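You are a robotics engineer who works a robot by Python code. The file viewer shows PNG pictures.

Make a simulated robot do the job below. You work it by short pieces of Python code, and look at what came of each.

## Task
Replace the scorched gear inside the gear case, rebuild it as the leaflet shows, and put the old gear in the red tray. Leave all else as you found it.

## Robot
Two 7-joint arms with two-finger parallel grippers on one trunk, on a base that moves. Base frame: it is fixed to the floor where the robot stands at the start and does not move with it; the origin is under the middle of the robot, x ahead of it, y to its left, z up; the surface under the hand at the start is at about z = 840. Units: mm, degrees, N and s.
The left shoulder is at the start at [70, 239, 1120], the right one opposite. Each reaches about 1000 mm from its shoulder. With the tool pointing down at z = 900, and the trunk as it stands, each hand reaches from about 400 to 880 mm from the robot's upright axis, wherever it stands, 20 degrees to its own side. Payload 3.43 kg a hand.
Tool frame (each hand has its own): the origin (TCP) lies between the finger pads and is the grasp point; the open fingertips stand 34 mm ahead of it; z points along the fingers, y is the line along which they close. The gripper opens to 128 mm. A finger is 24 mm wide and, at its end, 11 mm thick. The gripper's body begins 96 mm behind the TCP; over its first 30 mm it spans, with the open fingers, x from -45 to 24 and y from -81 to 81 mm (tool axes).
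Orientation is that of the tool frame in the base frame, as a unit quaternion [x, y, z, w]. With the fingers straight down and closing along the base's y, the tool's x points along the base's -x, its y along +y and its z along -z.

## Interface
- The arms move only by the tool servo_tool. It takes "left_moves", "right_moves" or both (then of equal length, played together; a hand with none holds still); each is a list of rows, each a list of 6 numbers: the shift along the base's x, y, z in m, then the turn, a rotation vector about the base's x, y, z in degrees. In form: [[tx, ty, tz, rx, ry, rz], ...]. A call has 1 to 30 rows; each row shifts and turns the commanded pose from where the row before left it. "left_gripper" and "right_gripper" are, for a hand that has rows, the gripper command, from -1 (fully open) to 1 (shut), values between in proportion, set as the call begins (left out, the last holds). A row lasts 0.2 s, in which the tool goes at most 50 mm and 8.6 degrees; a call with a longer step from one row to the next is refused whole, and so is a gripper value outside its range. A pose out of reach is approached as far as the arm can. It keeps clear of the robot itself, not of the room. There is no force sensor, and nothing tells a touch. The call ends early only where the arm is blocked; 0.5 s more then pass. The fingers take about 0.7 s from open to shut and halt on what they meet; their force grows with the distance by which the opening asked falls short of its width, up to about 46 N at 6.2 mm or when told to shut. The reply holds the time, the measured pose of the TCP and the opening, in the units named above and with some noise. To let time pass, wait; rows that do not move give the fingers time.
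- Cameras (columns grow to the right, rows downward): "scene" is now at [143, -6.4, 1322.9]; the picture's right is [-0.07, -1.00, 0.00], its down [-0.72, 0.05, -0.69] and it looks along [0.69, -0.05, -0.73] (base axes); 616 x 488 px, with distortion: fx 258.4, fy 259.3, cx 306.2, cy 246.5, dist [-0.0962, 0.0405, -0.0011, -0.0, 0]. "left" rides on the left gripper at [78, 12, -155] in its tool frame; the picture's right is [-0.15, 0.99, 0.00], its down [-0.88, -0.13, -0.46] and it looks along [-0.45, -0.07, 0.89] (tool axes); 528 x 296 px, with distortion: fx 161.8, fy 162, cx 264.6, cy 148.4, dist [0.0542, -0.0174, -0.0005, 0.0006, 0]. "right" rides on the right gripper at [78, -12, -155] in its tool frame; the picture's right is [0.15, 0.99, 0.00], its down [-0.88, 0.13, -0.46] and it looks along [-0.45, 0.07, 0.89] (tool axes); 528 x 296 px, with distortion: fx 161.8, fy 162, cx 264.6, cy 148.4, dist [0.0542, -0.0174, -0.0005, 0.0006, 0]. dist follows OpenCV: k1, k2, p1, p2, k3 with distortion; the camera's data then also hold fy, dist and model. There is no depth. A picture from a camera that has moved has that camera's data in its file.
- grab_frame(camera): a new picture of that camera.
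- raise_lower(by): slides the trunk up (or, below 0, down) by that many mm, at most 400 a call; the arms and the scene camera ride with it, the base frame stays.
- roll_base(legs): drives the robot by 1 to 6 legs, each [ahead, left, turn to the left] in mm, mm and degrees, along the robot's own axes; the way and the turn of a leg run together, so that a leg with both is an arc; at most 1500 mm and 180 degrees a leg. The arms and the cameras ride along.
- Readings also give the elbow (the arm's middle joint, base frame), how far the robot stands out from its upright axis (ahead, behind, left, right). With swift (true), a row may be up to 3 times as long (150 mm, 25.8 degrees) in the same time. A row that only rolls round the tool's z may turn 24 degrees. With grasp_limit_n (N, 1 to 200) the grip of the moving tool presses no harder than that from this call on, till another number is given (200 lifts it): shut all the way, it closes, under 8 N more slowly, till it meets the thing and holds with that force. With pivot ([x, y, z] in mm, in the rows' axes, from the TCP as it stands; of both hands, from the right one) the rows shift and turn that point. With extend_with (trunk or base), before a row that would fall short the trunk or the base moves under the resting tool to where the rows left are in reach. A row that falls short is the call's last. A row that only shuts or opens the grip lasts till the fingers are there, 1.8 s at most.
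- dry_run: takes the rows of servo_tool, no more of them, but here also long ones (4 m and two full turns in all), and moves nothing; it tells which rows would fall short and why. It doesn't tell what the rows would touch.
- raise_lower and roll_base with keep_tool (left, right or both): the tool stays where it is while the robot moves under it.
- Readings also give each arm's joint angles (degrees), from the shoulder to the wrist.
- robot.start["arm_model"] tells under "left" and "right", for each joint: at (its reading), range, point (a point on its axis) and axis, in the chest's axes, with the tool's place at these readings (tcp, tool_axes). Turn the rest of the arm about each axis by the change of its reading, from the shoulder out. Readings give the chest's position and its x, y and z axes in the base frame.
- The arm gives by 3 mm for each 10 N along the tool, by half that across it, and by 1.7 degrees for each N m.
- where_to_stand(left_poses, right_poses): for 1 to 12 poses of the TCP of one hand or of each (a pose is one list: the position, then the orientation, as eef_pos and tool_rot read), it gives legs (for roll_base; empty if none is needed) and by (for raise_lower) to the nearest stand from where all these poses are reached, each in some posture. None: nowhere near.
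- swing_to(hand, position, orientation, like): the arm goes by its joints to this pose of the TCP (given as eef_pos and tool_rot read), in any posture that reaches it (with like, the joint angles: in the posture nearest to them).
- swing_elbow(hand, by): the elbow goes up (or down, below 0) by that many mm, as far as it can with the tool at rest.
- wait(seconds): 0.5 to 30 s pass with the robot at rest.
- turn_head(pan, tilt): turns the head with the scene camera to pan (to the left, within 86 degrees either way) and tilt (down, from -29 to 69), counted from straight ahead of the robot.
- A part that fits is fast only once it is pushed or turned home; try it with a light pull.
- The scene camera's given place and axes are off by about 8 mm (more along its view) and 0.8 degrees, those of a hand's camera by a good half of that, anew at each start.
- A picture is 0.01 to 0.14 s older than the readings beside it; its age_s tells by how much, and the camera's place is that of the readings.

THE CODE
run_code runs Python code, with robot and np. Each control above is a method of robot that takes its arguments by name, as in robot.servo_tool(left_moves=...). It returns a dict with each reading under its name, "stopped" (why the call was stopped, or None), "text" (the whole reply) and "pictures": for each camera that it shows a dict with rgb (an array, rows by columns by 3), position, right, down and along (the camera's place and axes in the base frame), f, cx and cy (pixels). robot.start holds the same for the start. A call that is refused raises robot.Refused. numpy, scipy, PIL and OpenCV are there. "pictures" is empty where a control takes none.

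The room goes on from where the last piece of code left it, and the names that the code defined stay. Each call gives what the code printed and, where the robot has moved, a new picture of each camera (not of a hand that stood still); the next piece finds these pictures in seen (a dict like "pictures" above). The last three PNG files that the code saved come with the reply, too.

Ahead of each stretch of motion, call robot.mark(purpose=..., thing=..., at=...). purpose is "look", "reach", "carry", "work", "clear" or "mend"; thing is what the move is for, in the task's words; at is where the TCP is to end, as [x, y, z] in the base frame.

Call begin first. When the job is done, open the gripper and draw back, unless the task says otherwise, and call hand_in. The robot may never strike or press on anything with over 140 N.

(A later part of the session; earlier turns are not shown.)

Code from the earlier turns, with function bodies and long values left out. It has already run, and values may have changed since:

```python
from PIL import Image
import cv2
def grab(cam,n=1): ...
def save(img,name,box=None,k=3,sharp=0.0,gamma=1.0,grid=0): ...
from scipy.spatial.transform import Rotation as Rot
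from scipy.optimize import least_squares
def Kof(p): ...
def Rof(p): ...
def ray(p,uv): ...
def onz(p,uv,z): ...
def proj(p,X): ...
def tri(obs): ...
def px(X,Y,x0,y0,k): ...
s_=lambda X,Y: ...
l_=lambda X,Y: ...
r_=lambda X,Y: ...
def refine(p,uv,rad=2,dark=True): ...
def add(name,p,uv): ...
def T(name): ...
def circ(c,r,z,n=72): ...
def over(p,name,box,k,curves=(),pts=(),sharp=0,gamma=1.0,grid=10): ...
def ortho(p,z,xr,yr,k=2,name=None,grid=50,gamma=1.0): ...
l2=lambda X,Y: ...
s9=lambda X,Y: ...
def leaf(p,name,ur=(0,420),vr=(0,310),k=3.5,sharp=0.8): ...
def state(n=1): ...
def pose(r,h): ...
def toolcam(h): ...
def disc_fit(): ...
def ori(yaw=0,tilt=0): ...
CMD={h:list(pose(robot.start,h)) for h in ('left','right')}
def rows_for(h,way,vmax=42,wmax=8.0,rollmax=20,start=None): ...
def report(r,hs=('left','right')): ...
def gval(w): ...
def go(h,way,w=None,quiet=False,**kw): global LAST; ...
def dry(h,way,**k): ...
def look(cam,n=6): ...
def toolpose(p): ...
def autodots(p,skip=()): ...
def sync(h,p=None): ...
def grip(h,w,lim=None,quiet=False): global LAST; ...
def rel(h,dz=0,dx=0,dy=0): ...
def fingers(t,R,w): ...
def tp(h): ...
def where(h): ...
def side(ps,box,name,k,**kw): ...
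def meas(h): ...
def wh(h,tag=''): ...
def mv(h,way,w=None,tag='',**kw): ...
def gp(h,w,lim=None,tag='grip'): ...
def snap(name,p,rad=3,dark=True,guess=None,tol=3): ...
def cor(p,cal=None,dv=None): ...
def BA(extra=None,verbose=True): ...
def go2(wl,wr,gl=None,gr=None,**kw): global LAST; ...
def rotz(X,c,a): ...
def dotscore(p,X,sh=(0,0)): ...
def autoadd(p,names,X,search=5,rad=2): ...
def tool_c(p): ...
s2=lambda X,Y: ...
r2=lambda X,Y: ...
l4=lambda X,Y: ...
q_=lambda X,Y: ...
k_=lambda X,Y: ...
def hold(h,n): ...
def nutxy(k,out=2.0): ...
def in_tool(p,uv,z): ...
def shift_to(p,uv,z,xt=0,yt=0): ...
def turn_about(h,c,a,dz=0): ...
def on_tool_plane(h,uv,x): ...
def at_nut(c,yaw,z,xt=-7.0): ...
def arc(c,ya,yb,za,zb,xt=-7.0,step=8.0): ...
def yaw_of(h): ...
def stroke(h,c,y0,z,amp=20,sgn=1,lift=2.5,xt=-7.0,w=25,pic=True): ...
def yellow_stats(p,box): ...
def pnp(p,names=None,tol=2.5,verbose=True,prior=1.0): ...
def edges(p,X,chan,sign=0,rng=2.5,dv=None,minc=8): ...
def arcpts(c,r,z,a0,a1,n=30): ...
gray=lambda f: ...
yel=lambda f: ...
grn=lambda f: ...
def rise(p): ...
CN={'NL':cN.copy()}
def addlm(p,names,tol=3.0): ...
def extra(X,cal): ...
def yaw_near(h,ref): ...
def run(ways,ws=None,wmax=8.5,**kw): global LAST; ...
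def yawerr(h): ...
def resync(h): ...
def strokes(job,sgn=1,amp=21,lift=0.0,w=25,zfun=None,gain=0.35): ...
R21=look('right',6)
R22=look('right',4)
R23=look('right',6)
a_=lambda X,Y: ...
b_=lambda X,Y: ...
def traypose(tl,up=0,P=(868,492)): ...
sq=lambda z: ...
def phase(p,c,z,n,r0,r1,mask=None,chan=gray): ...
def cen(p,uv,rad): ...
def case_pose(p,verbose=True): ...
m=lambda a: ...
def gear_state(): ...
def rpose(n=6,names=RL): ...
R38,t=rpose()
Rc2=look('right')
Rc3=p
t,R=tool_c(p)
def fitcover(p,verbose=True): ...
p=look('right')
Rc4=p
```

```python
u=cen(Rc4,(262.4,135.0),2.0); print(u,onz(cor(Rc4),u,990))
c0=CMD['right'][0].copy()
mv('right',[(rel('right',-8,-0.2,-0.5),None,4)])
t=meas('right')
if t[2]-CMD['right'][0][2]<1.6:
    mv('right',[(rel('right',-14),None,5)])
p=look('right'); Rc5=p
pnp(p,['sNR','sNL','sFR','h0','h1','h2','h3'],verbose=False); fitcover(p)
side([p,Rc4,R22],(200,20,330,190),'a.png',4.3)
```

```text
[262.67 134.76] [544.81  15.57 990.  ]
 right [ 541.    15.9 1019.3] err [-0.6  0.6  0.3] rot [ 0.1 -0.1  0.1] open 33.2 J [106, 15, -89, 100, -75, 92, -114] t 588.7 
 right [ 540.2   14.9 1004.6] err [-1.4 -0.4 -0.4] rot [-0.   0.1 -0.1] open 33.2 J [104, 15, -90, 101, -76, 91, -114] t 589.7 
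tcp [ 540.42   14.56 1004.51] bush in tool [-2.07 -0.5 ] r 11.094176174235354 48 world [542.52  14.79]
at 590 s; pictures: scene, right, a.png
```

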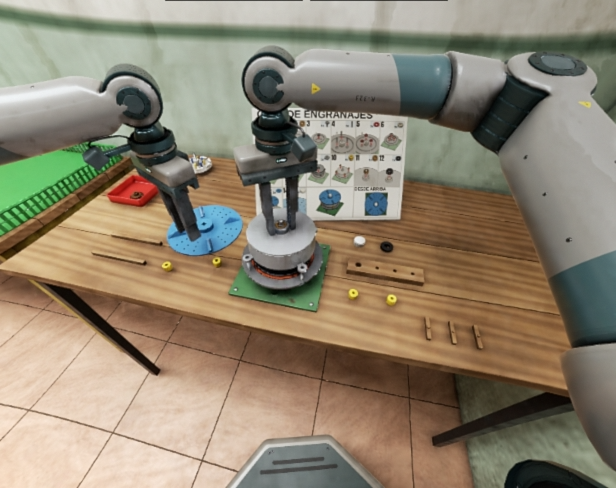

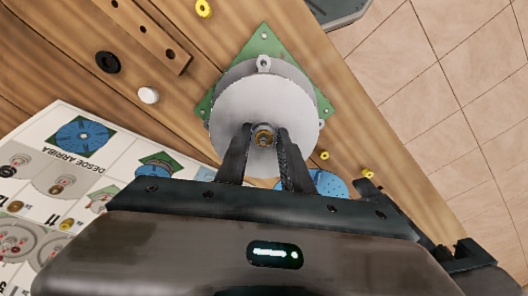

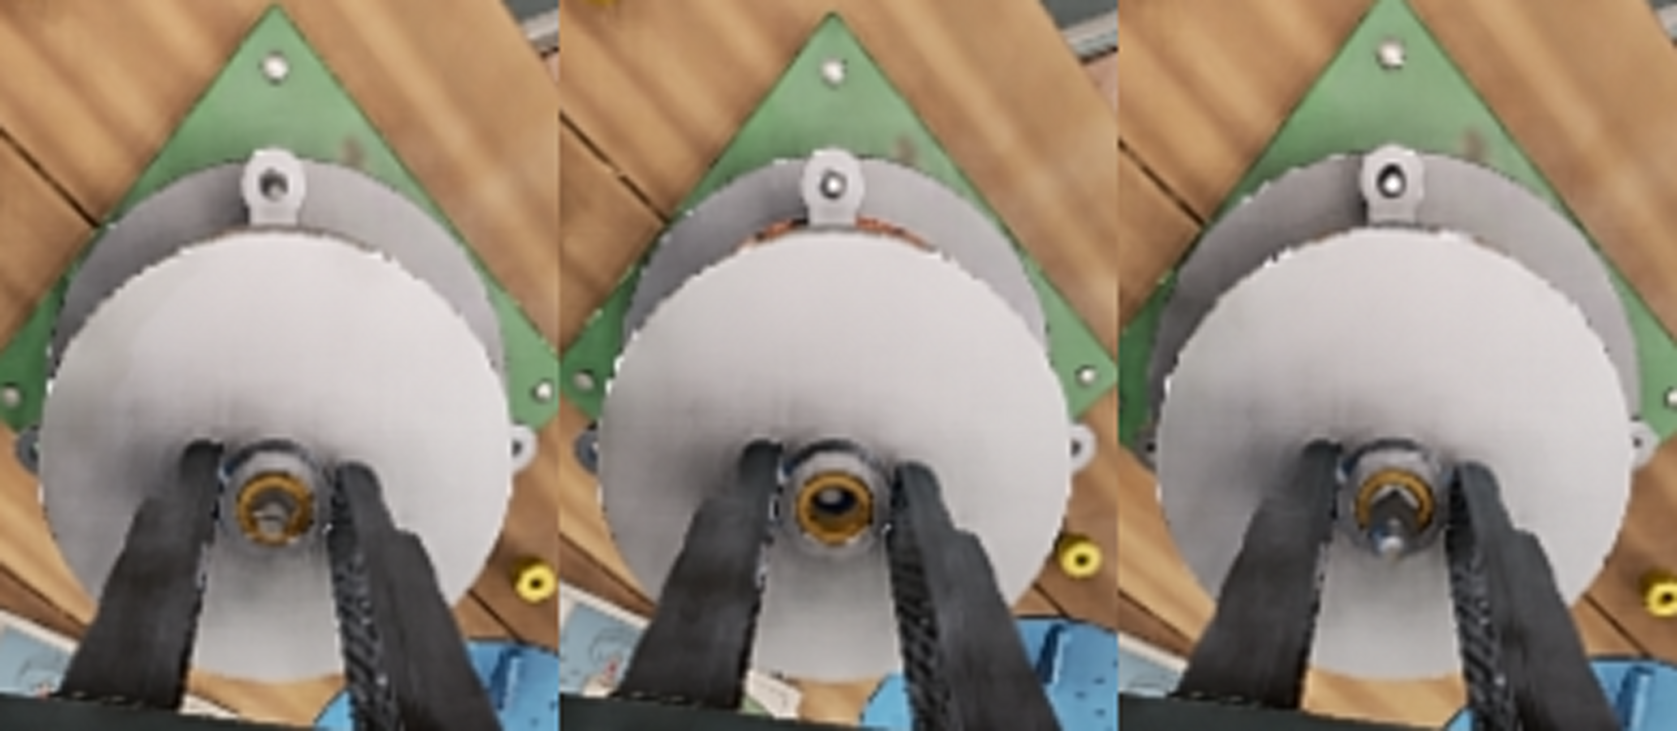

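```python
mv('right',[(rel('right',-2,1.6,1.1),None,4),(rel('right',-10,1.8,1.2),None,4)])
t=meas('right'); ok=t[2]-CMD['right'][0][2]<1.6
p=look('right'); Rc6=p
pnp(p,['sNR','sNL','sFR','h0','h1','h2','h3'],verbose=False); fitcover(p)
side([p,Rc5,R22],(200,20,330,190),'a.png',4.3)
```

```text
right [ 540.8   15.6 1002.6] err [-2.6 -0.9  7.6] rot [-0.2 -0.3 -0.2] open 33.2 J [104, 15, -90, 100, -76, 91, -114] t 590.6 
tcp [ 540.8    16.24 1002.94] bush in tool [-1.99 -0.67] r 11.24056846916192 48 world [543.02  16.16]
at 591 s; pictures: scene, a.png
```

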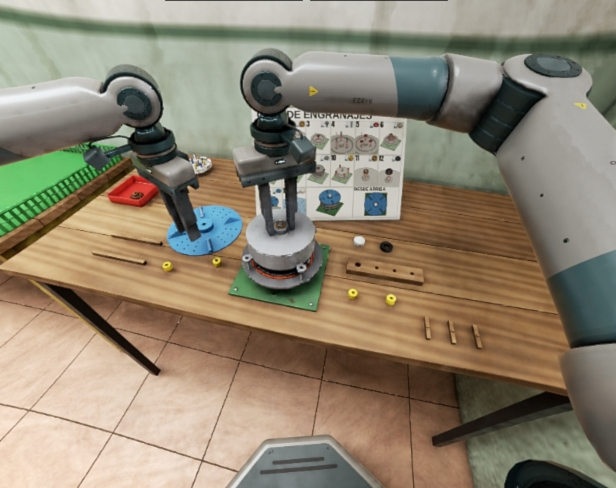

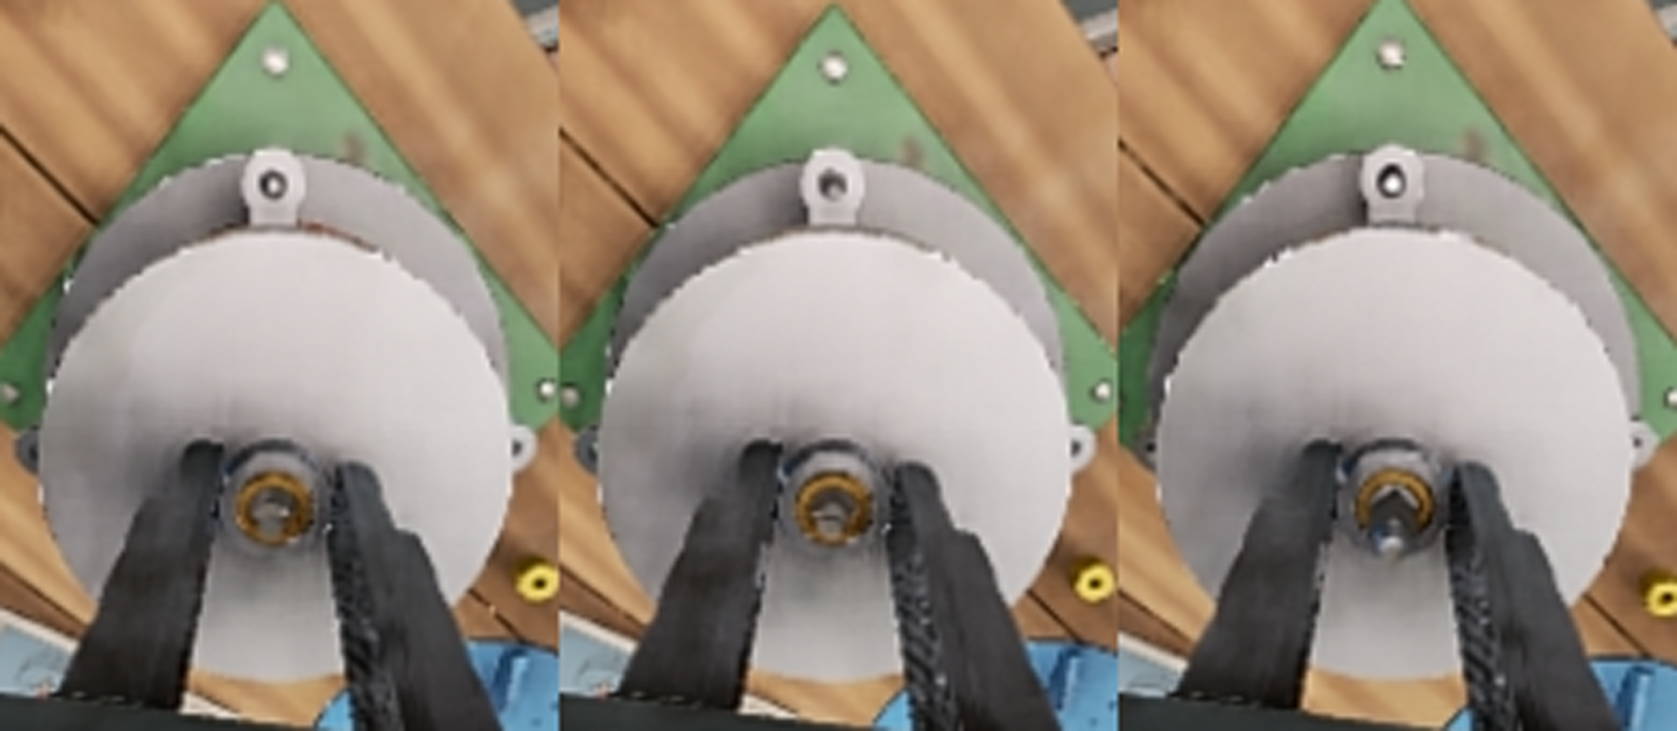

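```python
s=look('scene',10); save(s,'a.png',(232,200,332,300),12,sharp=0.5)
l=look('left',10); save(l,'b.png',None,3)
side([Rc6,Rc5,Rc4,R22,R21],(250,48,278,78),'c.png',11)
```

```text
at 591 s; pictures: a.png, b.png, c.png
```

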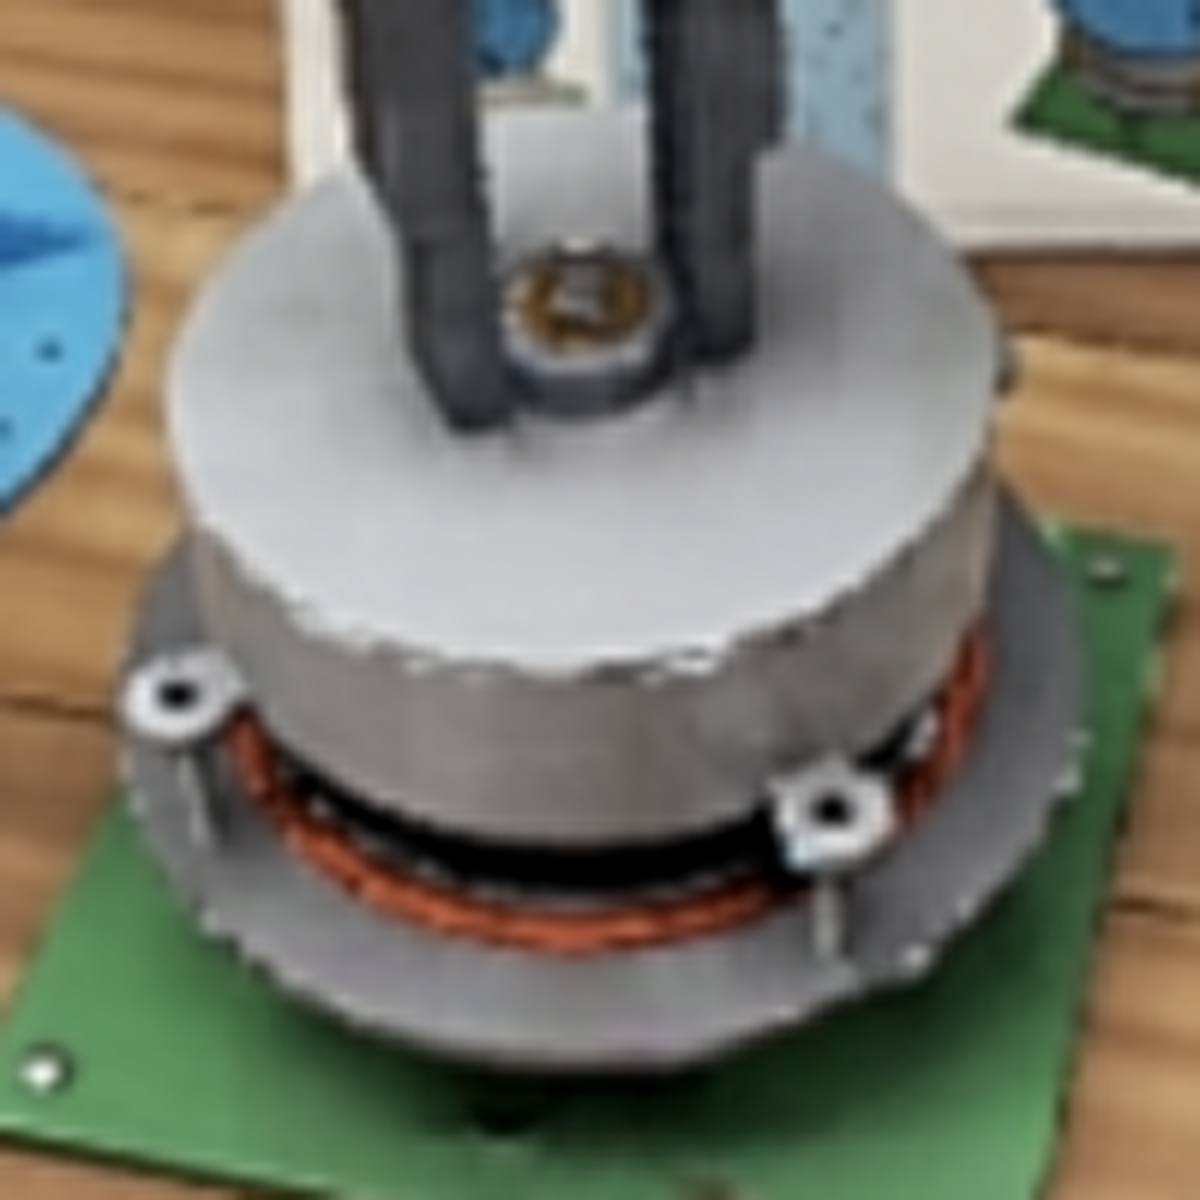

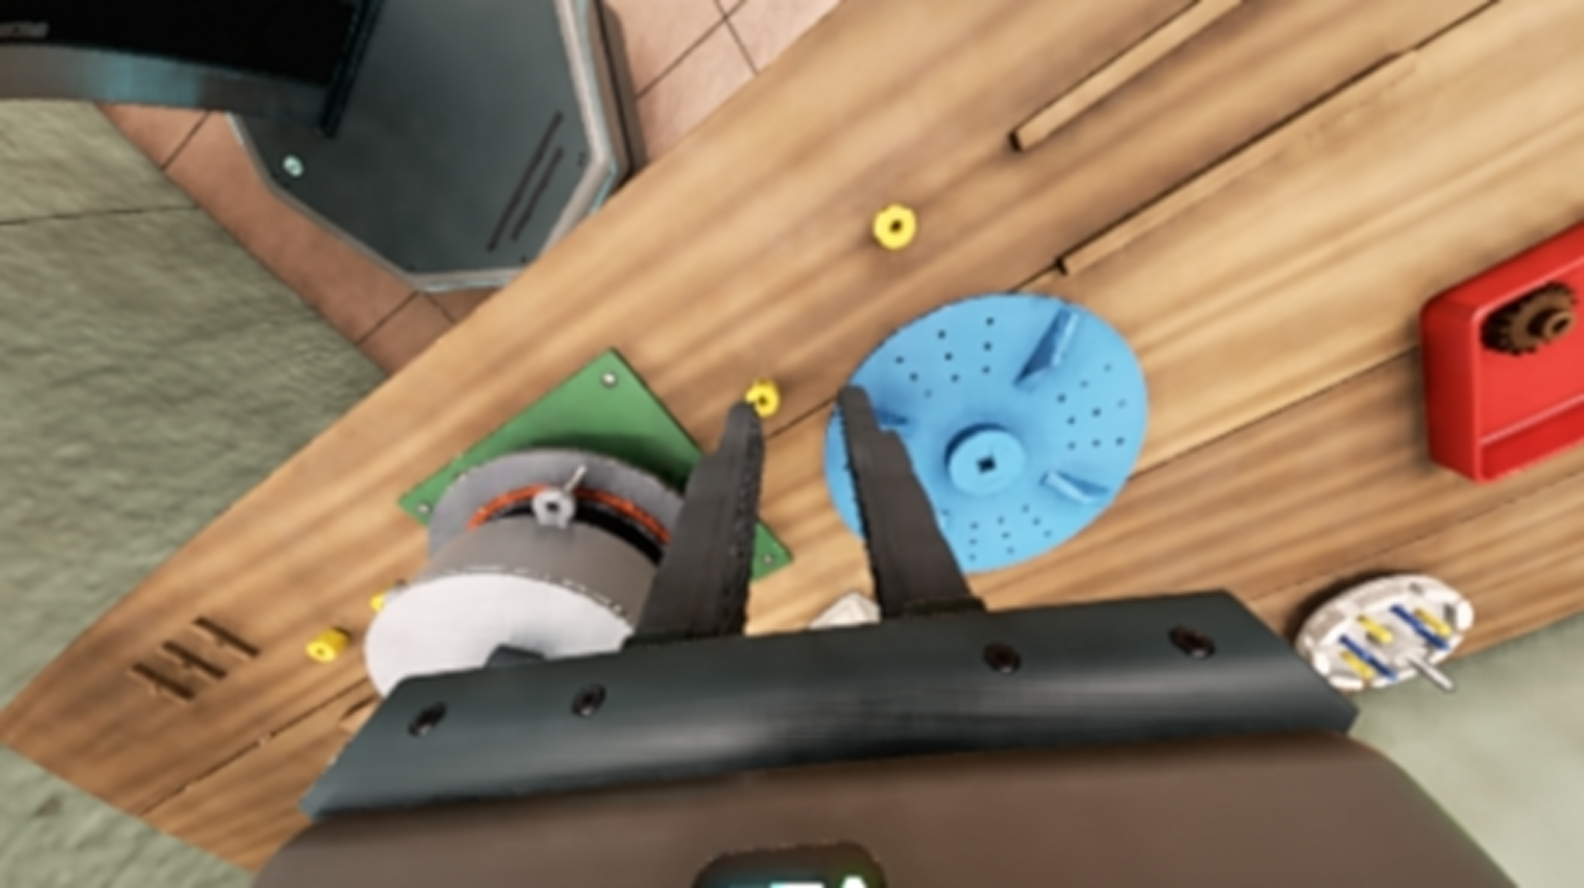

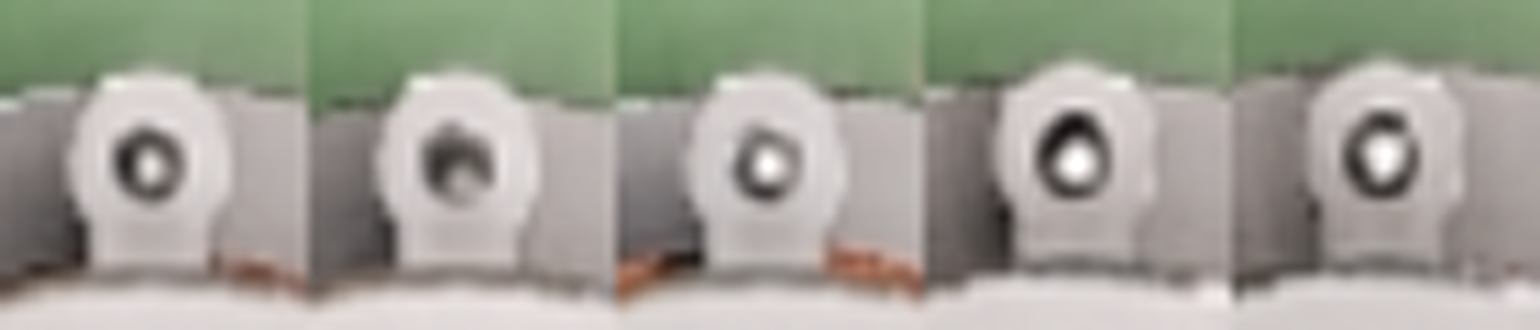

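```python
side([Rc6,Rc5,Rc4,Rc3,R22],(248,118,280,156),'a.png',10)
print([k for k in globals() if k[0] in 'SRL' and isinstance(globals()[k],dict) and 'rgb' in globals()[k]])
pnp(l,['sNR','sNL','sFL'])
cv=[]
st=lambda c:np.c_[np.full(30,c[0]),np.full(30,c[1]),np.linspace(894,919,30)]
over(l,'b.png',(165,140,215,190),20,[st(CN['NL']),circ(CN['NL'],4,902+27.8),circ(CN['NL'],10,902+27.8)],[])
save(R38,'c.png',(225,90,305,170),12)
```

```text
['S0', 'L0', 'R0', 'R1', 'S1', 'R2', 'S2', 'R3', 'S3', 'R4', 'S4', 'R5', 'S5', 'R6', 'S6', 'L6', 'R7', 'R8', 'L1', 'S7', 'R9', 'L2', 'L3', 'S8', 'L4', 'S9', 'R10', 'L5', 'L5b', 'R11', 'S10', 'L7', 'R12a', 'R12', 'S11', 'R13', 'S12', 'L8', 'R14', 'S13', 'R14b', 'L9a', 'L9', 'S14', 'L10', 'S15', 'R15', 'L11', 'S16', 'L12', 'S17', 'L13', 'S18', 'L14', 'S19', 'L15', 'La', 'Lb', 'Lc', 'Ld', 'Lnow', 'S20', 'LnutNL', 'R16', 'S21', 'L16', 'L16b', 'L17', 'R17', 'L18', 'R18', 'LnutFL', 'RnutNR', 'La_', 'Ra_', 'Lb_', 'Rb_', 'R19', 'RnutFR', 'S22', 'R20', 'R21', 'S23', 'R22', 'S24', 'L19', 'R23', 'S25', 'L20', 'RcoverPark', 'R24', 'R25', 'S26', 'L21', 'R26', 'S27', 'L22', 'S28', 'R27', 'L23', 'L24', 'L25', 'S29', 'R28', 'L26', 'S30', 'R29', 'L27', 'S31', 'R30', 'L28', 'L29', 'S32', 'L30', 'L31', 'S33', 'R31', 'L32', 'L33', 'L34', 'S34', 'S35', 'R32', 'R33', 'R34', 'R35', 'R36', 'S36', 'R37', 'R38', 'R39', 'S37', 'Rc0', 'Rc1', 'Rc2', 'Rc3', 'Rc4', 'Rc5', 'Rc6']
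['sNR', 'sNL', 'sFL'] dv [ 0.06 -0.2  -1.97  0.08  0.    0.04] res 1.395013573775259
at 591 s; pictures: a.png, b.png, c.png
```

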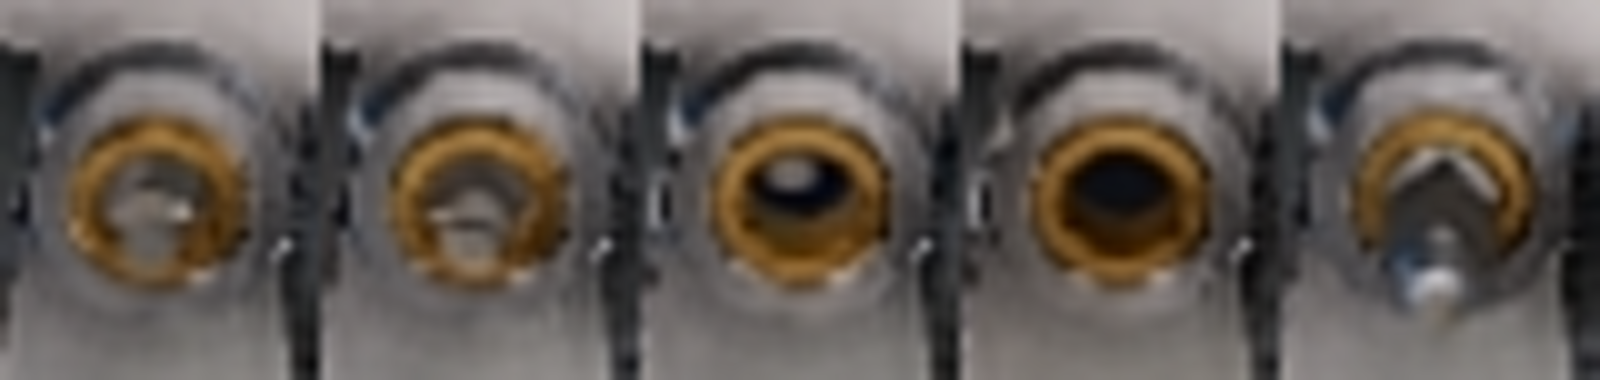

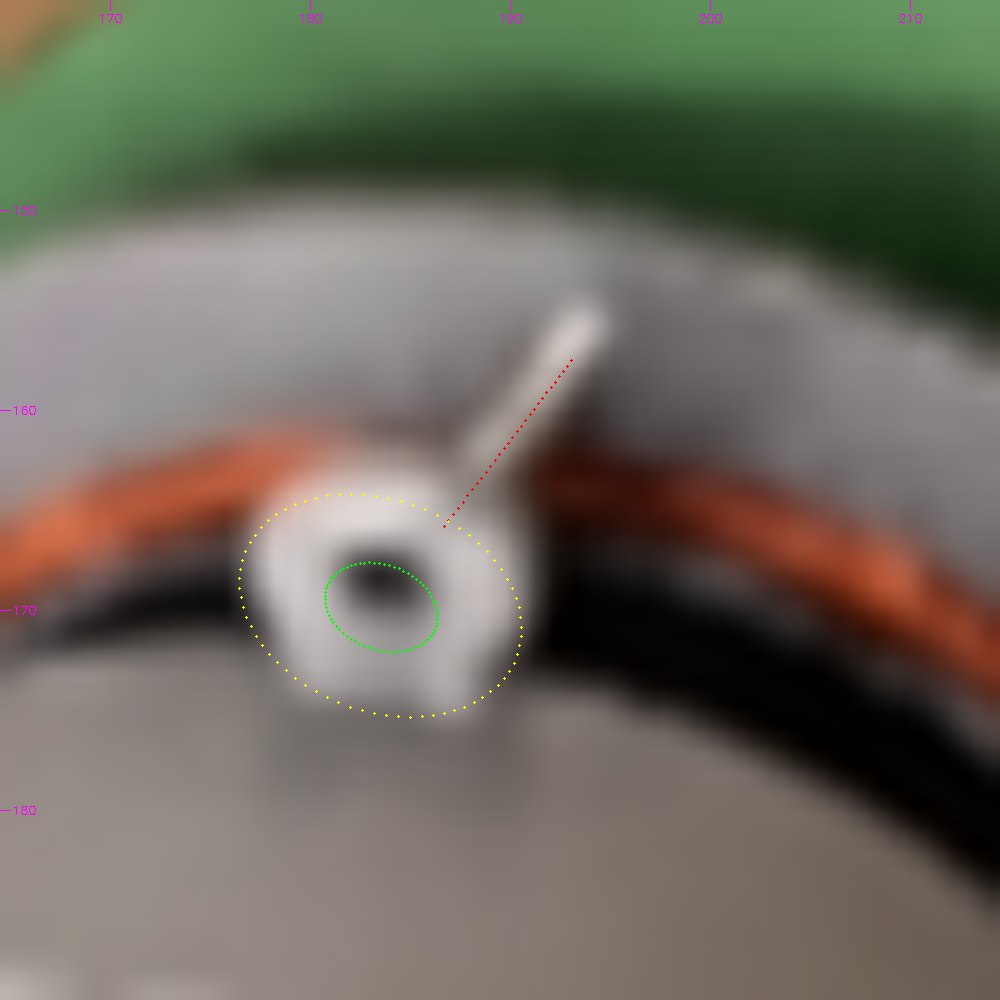

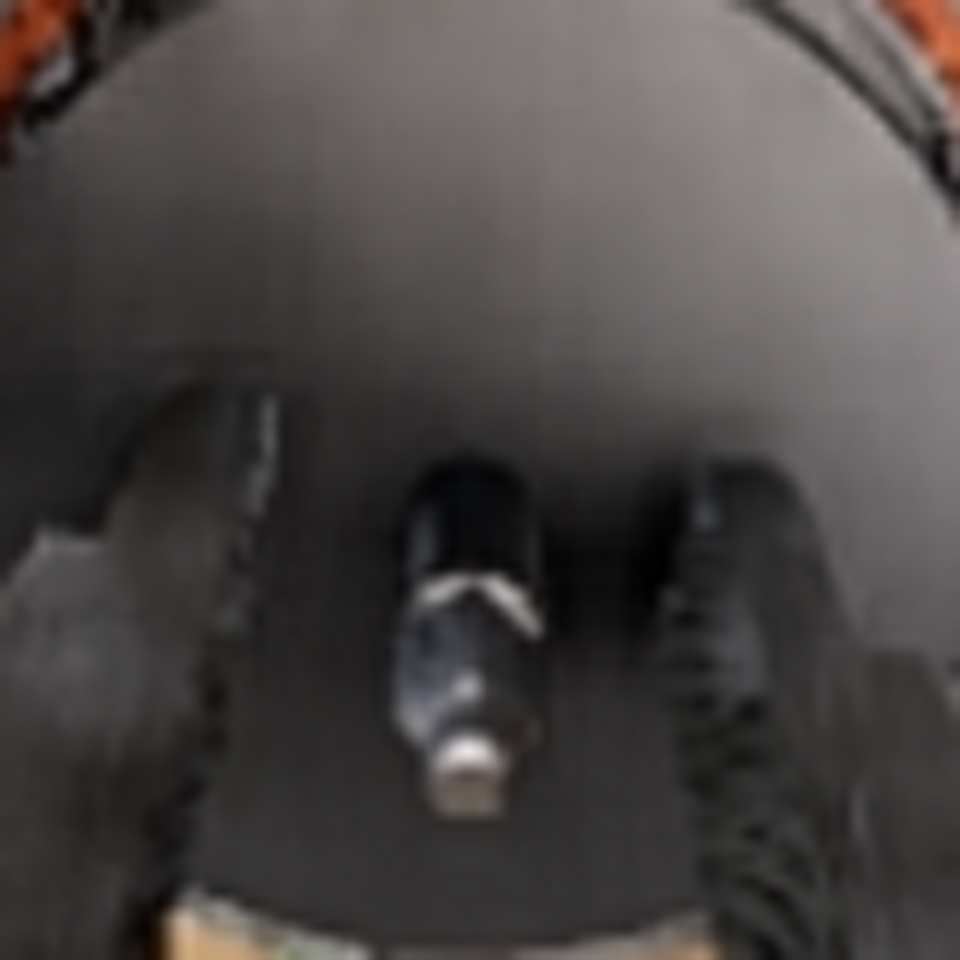

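```python
robot.mark(purpose='work',thing='cover',at=[541.5,15.7,975])
c=CMD['right'][0].copy()
mv('right',[(c+[-1.0,-0.6,6.5],None,4),(c+[-1.6,-1.4,6.0],None,4),(c+[-1.8,-1.6,3.5],None,4)])
p=look('right'); Rc7=p
pnp(p,['sNR','sNL','sFR','h0','h1','h2','h3'],verbose=False); fitcover(p)
side([p,Rc6,Rc5,R22],(248,118,280,156),'a.png',10)
```

```text
right [ 540.9   15.5 1002.6] err [-0.7  0.6  4.1] rot [ 0.1 -0.3 -0.1] open 33.2 J [104, 15, -90, 101, -76, 91, -114] t 591.6 
tcp [ 540.75   15.74 1003.17] bush in tool [-1.97 -0.62] r 11.22493192515934 48 world [542.92  15.83]
at 592 s; pictures: scene, a.png
```

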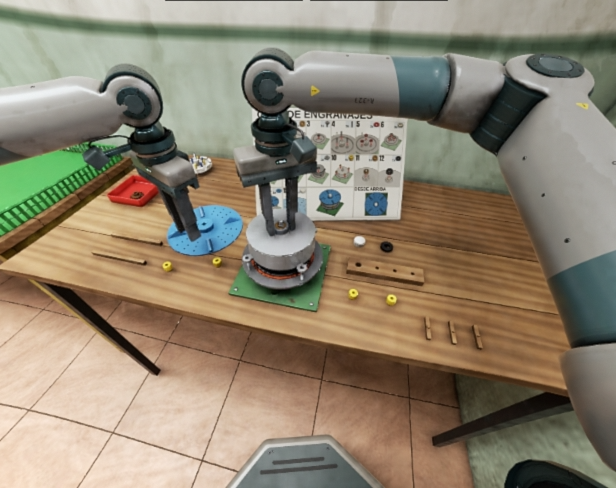

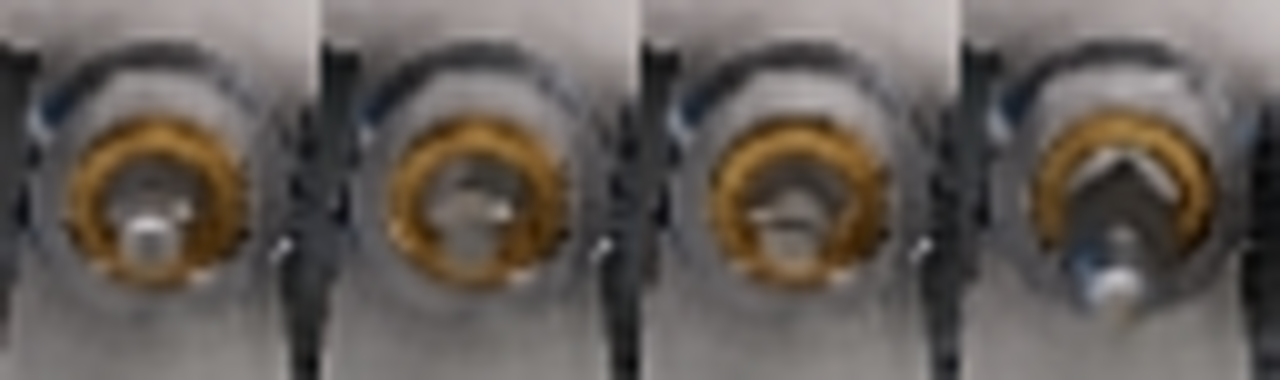

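```python
c=CMD['right'][0].copy()
mv('right',[(c+[0,0,7.0],None,4)])
p=look('right'); Rc8=p
pnp(p,['sNR','sNL','sFR','h0','h1','h2','h3'],verbose=False); fitcover(p)
side([p,Rc7,Rc5,R22,R21],(248,118,280,156),'a.png',10)
```

```text
right [ 540.3   15.2 1004.7] err [-1.3  0.3 -0.8] rot [-0.   0.1 -0.1] open 33.2 J [104, 15, -90, 100, -76, 92, -114] t 592.5 
tcp [ 540.41   15.6  1004.56] bush in tool [-1.9  -0.61] r 11.051543913698472 46 world [542.38  15.64]
at 593 s; pictures: scene, a.png
```

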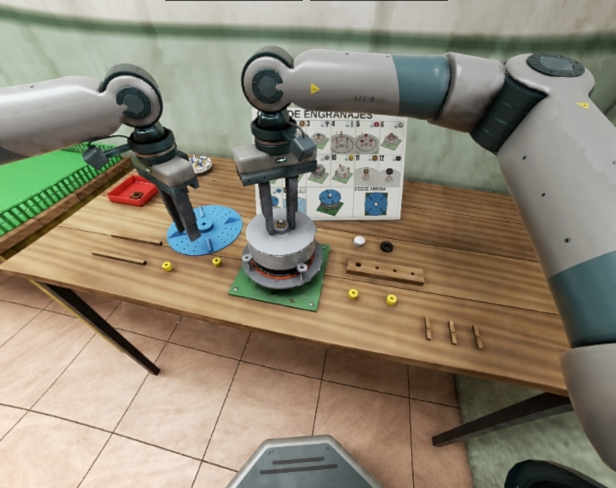

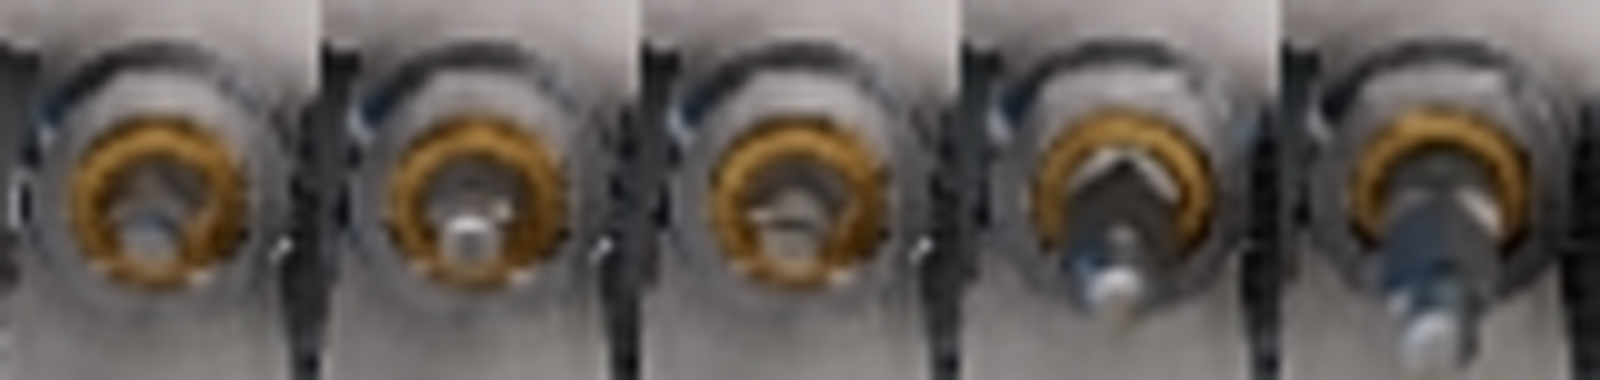

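```python
c=CMD['right'][0].copy()
mv('right',[(c+[0.7,-0.9,0],None,4),(c+[0.8,-0.9,-7],None,2.4)])
p=look('right'); Rc9=p
pnp(p,['sNR','sNL','sFR','h0','h1','h2','h3'],verbose=False); fitcover(p)
side([p,Rc8,Rc7,R22,R21],(248,118,280,156),'a.png',10)
side([p,Rc8,Rc7,R22,R21],(250,48,278,78),'c.png',11)
```

```text
right [ 541.3   14.2 1002.6] err [-1.1  0.2  4.1] rot [ 0.1 -0.3 -0.1] open 33.2 J [104, 15, -90, 101, -76, 91, -114] t 593.5 
tcp [ 541.06   13.93 1002.82] bush in tool [-2.09  0.16] r 11.231375094077709 48 world [543.08  14.83]
at 594 s; pictures: scene, a.png, c.png
```

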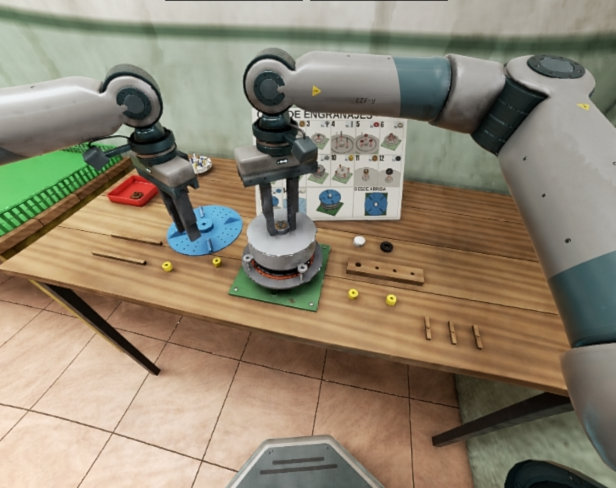

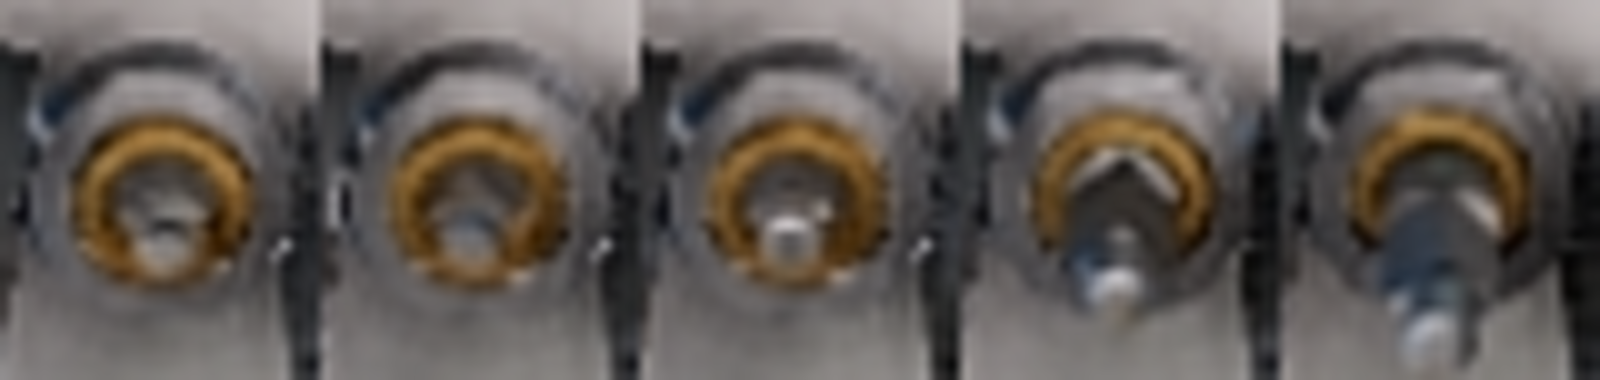

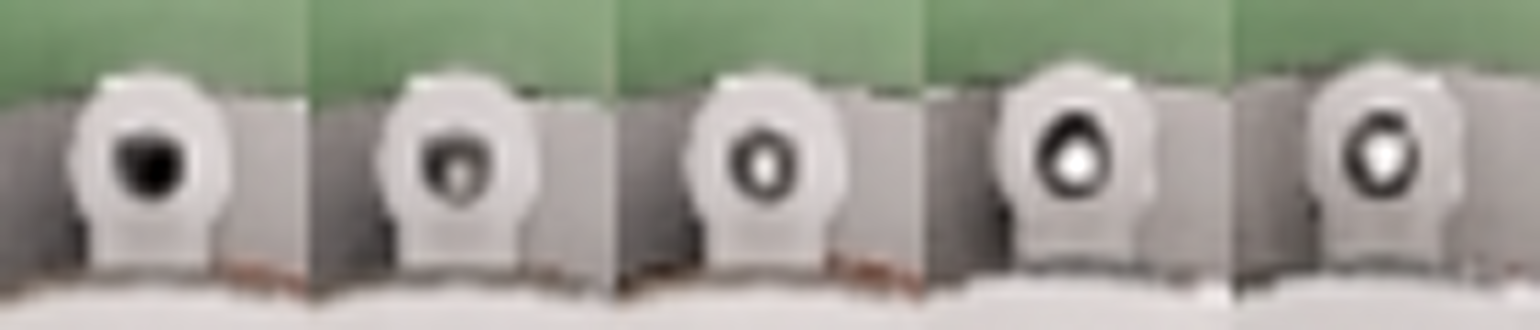

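```python
def crop_over(p,X,curves,half=16,k=10):
    uv=proj(cor(p),X)[0]; x0,y0=int(uv[0])-half,int(uv[1])-half
    if x0<0 or y0<0 or x0+2*half>p['rgb'].shape[1] or y0+2*half>p['rgb'].shape[0]: return np.zeros((2*half*k,2*half*k,3),np.uint8)
    im=np.ascontiguousarray(cv2.resize(p['rgb'][y0:y0+2*half,x0:x0+2*half],None,fx=k,fy=k,interpolation=cv2.INTER_CUBIC))
    cols=[(255,0,0),(0,255,0),(0,128,255),(255,255,0),(255,0,255)]
    for i,c in enumerate(curves):
        for a in (proj(cor(p),c)-[x0,y0]+0.5)*k: cv2.circle(im,(int(a[0]),int(a[1])),1,cols[i%5],-1)
    return im
rows=[]
for nm in ['R24','R37','L28','L33','S37']:
    p=globals()[nm]; r=[]
    for k in ['NR','NL','FL','FR']:
        c=CN[k]; r.append(crop_over(p,np.r_[c,908],[circ(c,2.5,894,16),circ(c,2.5,919,16),circ(c,2.5,924,16)]))
    rows.append(np.hstack(r))
Image.fromarray(np.vstack(rows)).save('a.png')
```

```text
at 594 s; pictures: a.png
```

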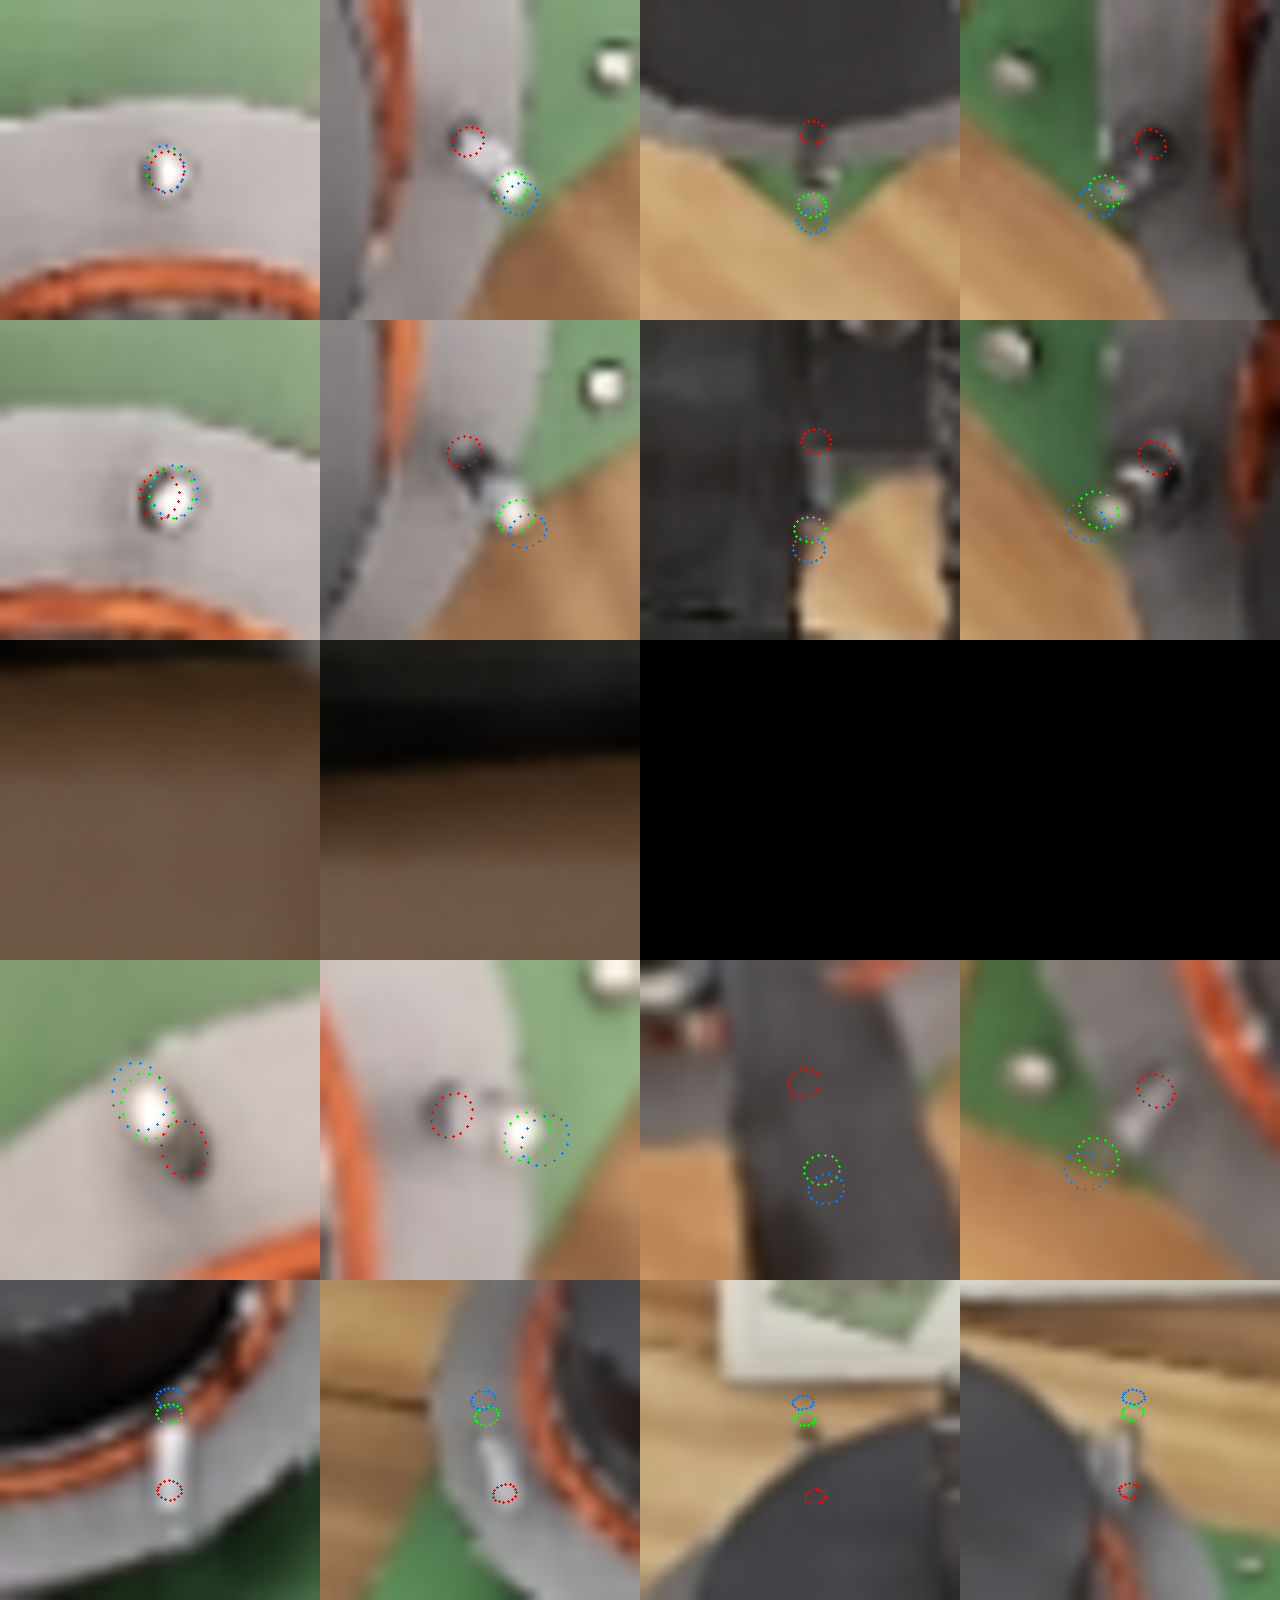

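```python
def fitrim(p):
    t,R=tool_c(p); c=t[:2].copy(); zt=t[2]-37.0; r=70.5
    a=np.radians(np.r_[np.linspace(20+180-115,20+180+115,90)])
    for it in range(3):
        X=np.c_[c[0]+r*np.cos(a),c[1]+r*np.sin(a),np.full(len(a),zt)]
        X=t+((X-t)@ori(20))@R.T
        E=edges(p,X,lambda f:f[...,2],0,1.8,minc=10)
        P=[]
        for e in E:
            o,d=ray(cor(p),e[1]); ot=R.T@(o-t); dt=R.T@d; P.append((ot+dt*(37-ot[2])/dt[2])[:2])
        P=np.array(P)
        o=least_squares(lambda v:np.linalg.norm(P-v[:2],axis=1)-v[2],[0,0,r],loss='soft_l1',f_scale=0.3); r=o.x[2]; c=(t+ori(20)@np.r_[o.x[:2],0])[:2]
    return o.x,len(P),np.median(np.abs(o.fun))
for nm in ['R21','R22','R23','Rc2','Rc3','Rc4','Rc5','Rc6','Rc7','Rc8','Rc9']:
    p=globals()[nm]; print(nm,*fitrim(p),'bush',fitcover(p,False)['bush'])
side([Rc3,Rc4,Rc5,Rc6],(243,116,285,158),'a.png',10,sharp=0.6)
side([Rc7,Rc8,Rc9,R22],(243,116,285,158),'b.png',10,sharp=0.6)
```

```text
R21 [-1.05 -0.04 71.19] 89 0.1862174772305849 bush [-0.51 -0.41]
R22 [-1.04 -0.04 71.22] 90 0.21498698771949876 bush [-0.8 -0.1]
R23 [-0.95 -0.05 71.23] 90 0.13376320585512502 bush [-0.9  -0.12]
Rc2 [-1.44 -0.16 71.07] 89 0.1283280225347312 bush [-1.68 -0.15]
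Rc3 [-1.62 -0.09 71.07] 87 0.3285491854170033 bush [-1.54 -0.2 ]
Rc4 [-1.62 -0.07 71.04] 86 0.2715426496490636 bush [-1.52 -0.23]
Rc5 [-1.66 -0.04 71.  ] 88 0.20605745698148326 bush [-2.07 -0.5 ]
Rc6 [-1.44  0.03 70.91] 87 0.24497930372635324 bush [-1.99 -0.67]
Rc7 [-1.57 -0.04 71.  ] 88 0.24413402007002105 bush [-1.97 -0.62]
Rc8 [-1.68 -0.05 71.01] 88 0.2062367488759662 bush [-1.9  -0.61]
Rc9 [-1.56 -0.02 70.97] 88 0.2192984358963912 bush [-2.09  0.16]
at 594 s; pictures: a.png, b.png
```

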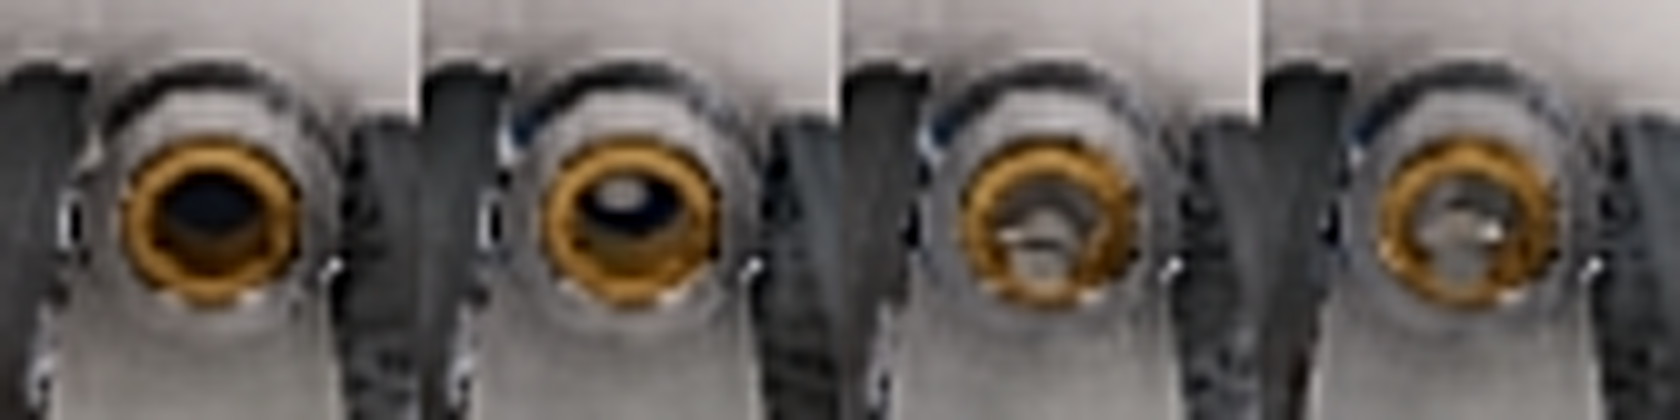

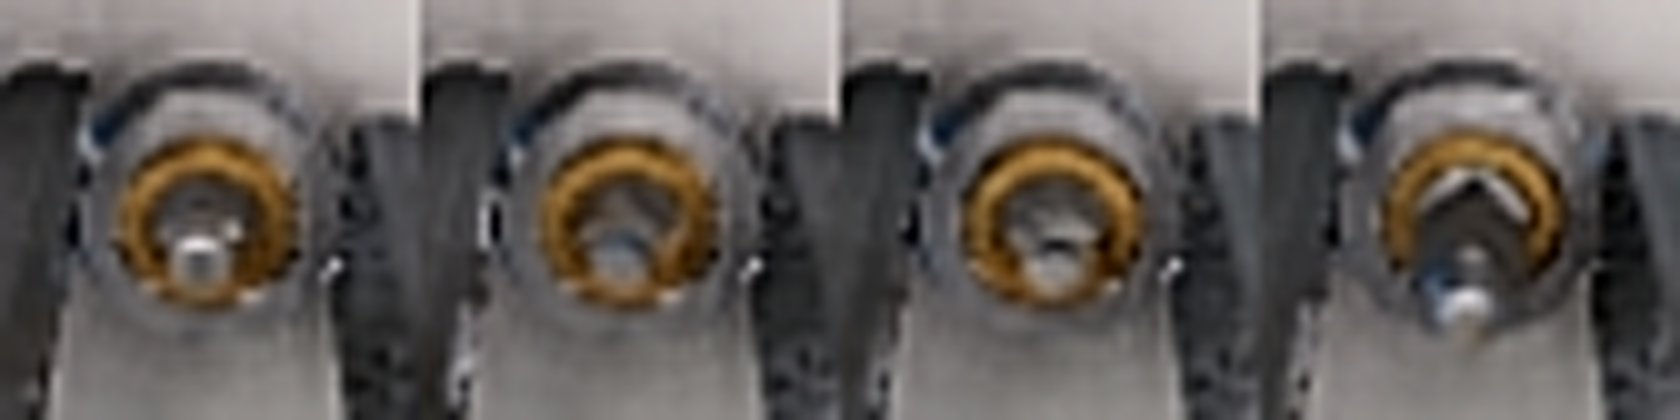

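```python
c=CMD['right'][0].copy()
mv('right',[(c+[0,0,6.5],None,4),(c+[1.3,0.8,6.5],None,4),(c+[1.3,0.8,6.0],None,4),(c+[1.4,0.8,-1],None,2.4)])
p=look('right'); Rc10=p
pnp(p,['sNR','sNL','sFR','h0','h1','h2','h3'],verbose=False); fitcover(p); print(fitrim(p))
side([p,Rc9,Rc8,R22],(243,116,285,158),'a.png',10,sharp=0.6)
side([p,Rc9,Rc7,R22,R21],(250,48,278,78),'c.png',11)
```

```text
right [ 542.4   16.6 1002.5] err [-1.4  1.8  5. ] rot [-0.1 -0.1 -0.1] open 33.2 J [104, 15, -90, 100, -76, 92, -114] t 595.1 
tcp [ 541.82   15.84 1002.84] bush in tool [-1.09 -0.34] r 10.983352148182842 45 world [543.    15.88]
(array([-1.52, -0.02, 70.98]), 88, np.float64(0.2608529700131683))
at 595 s; pictures: scene, a.png, c.png
```

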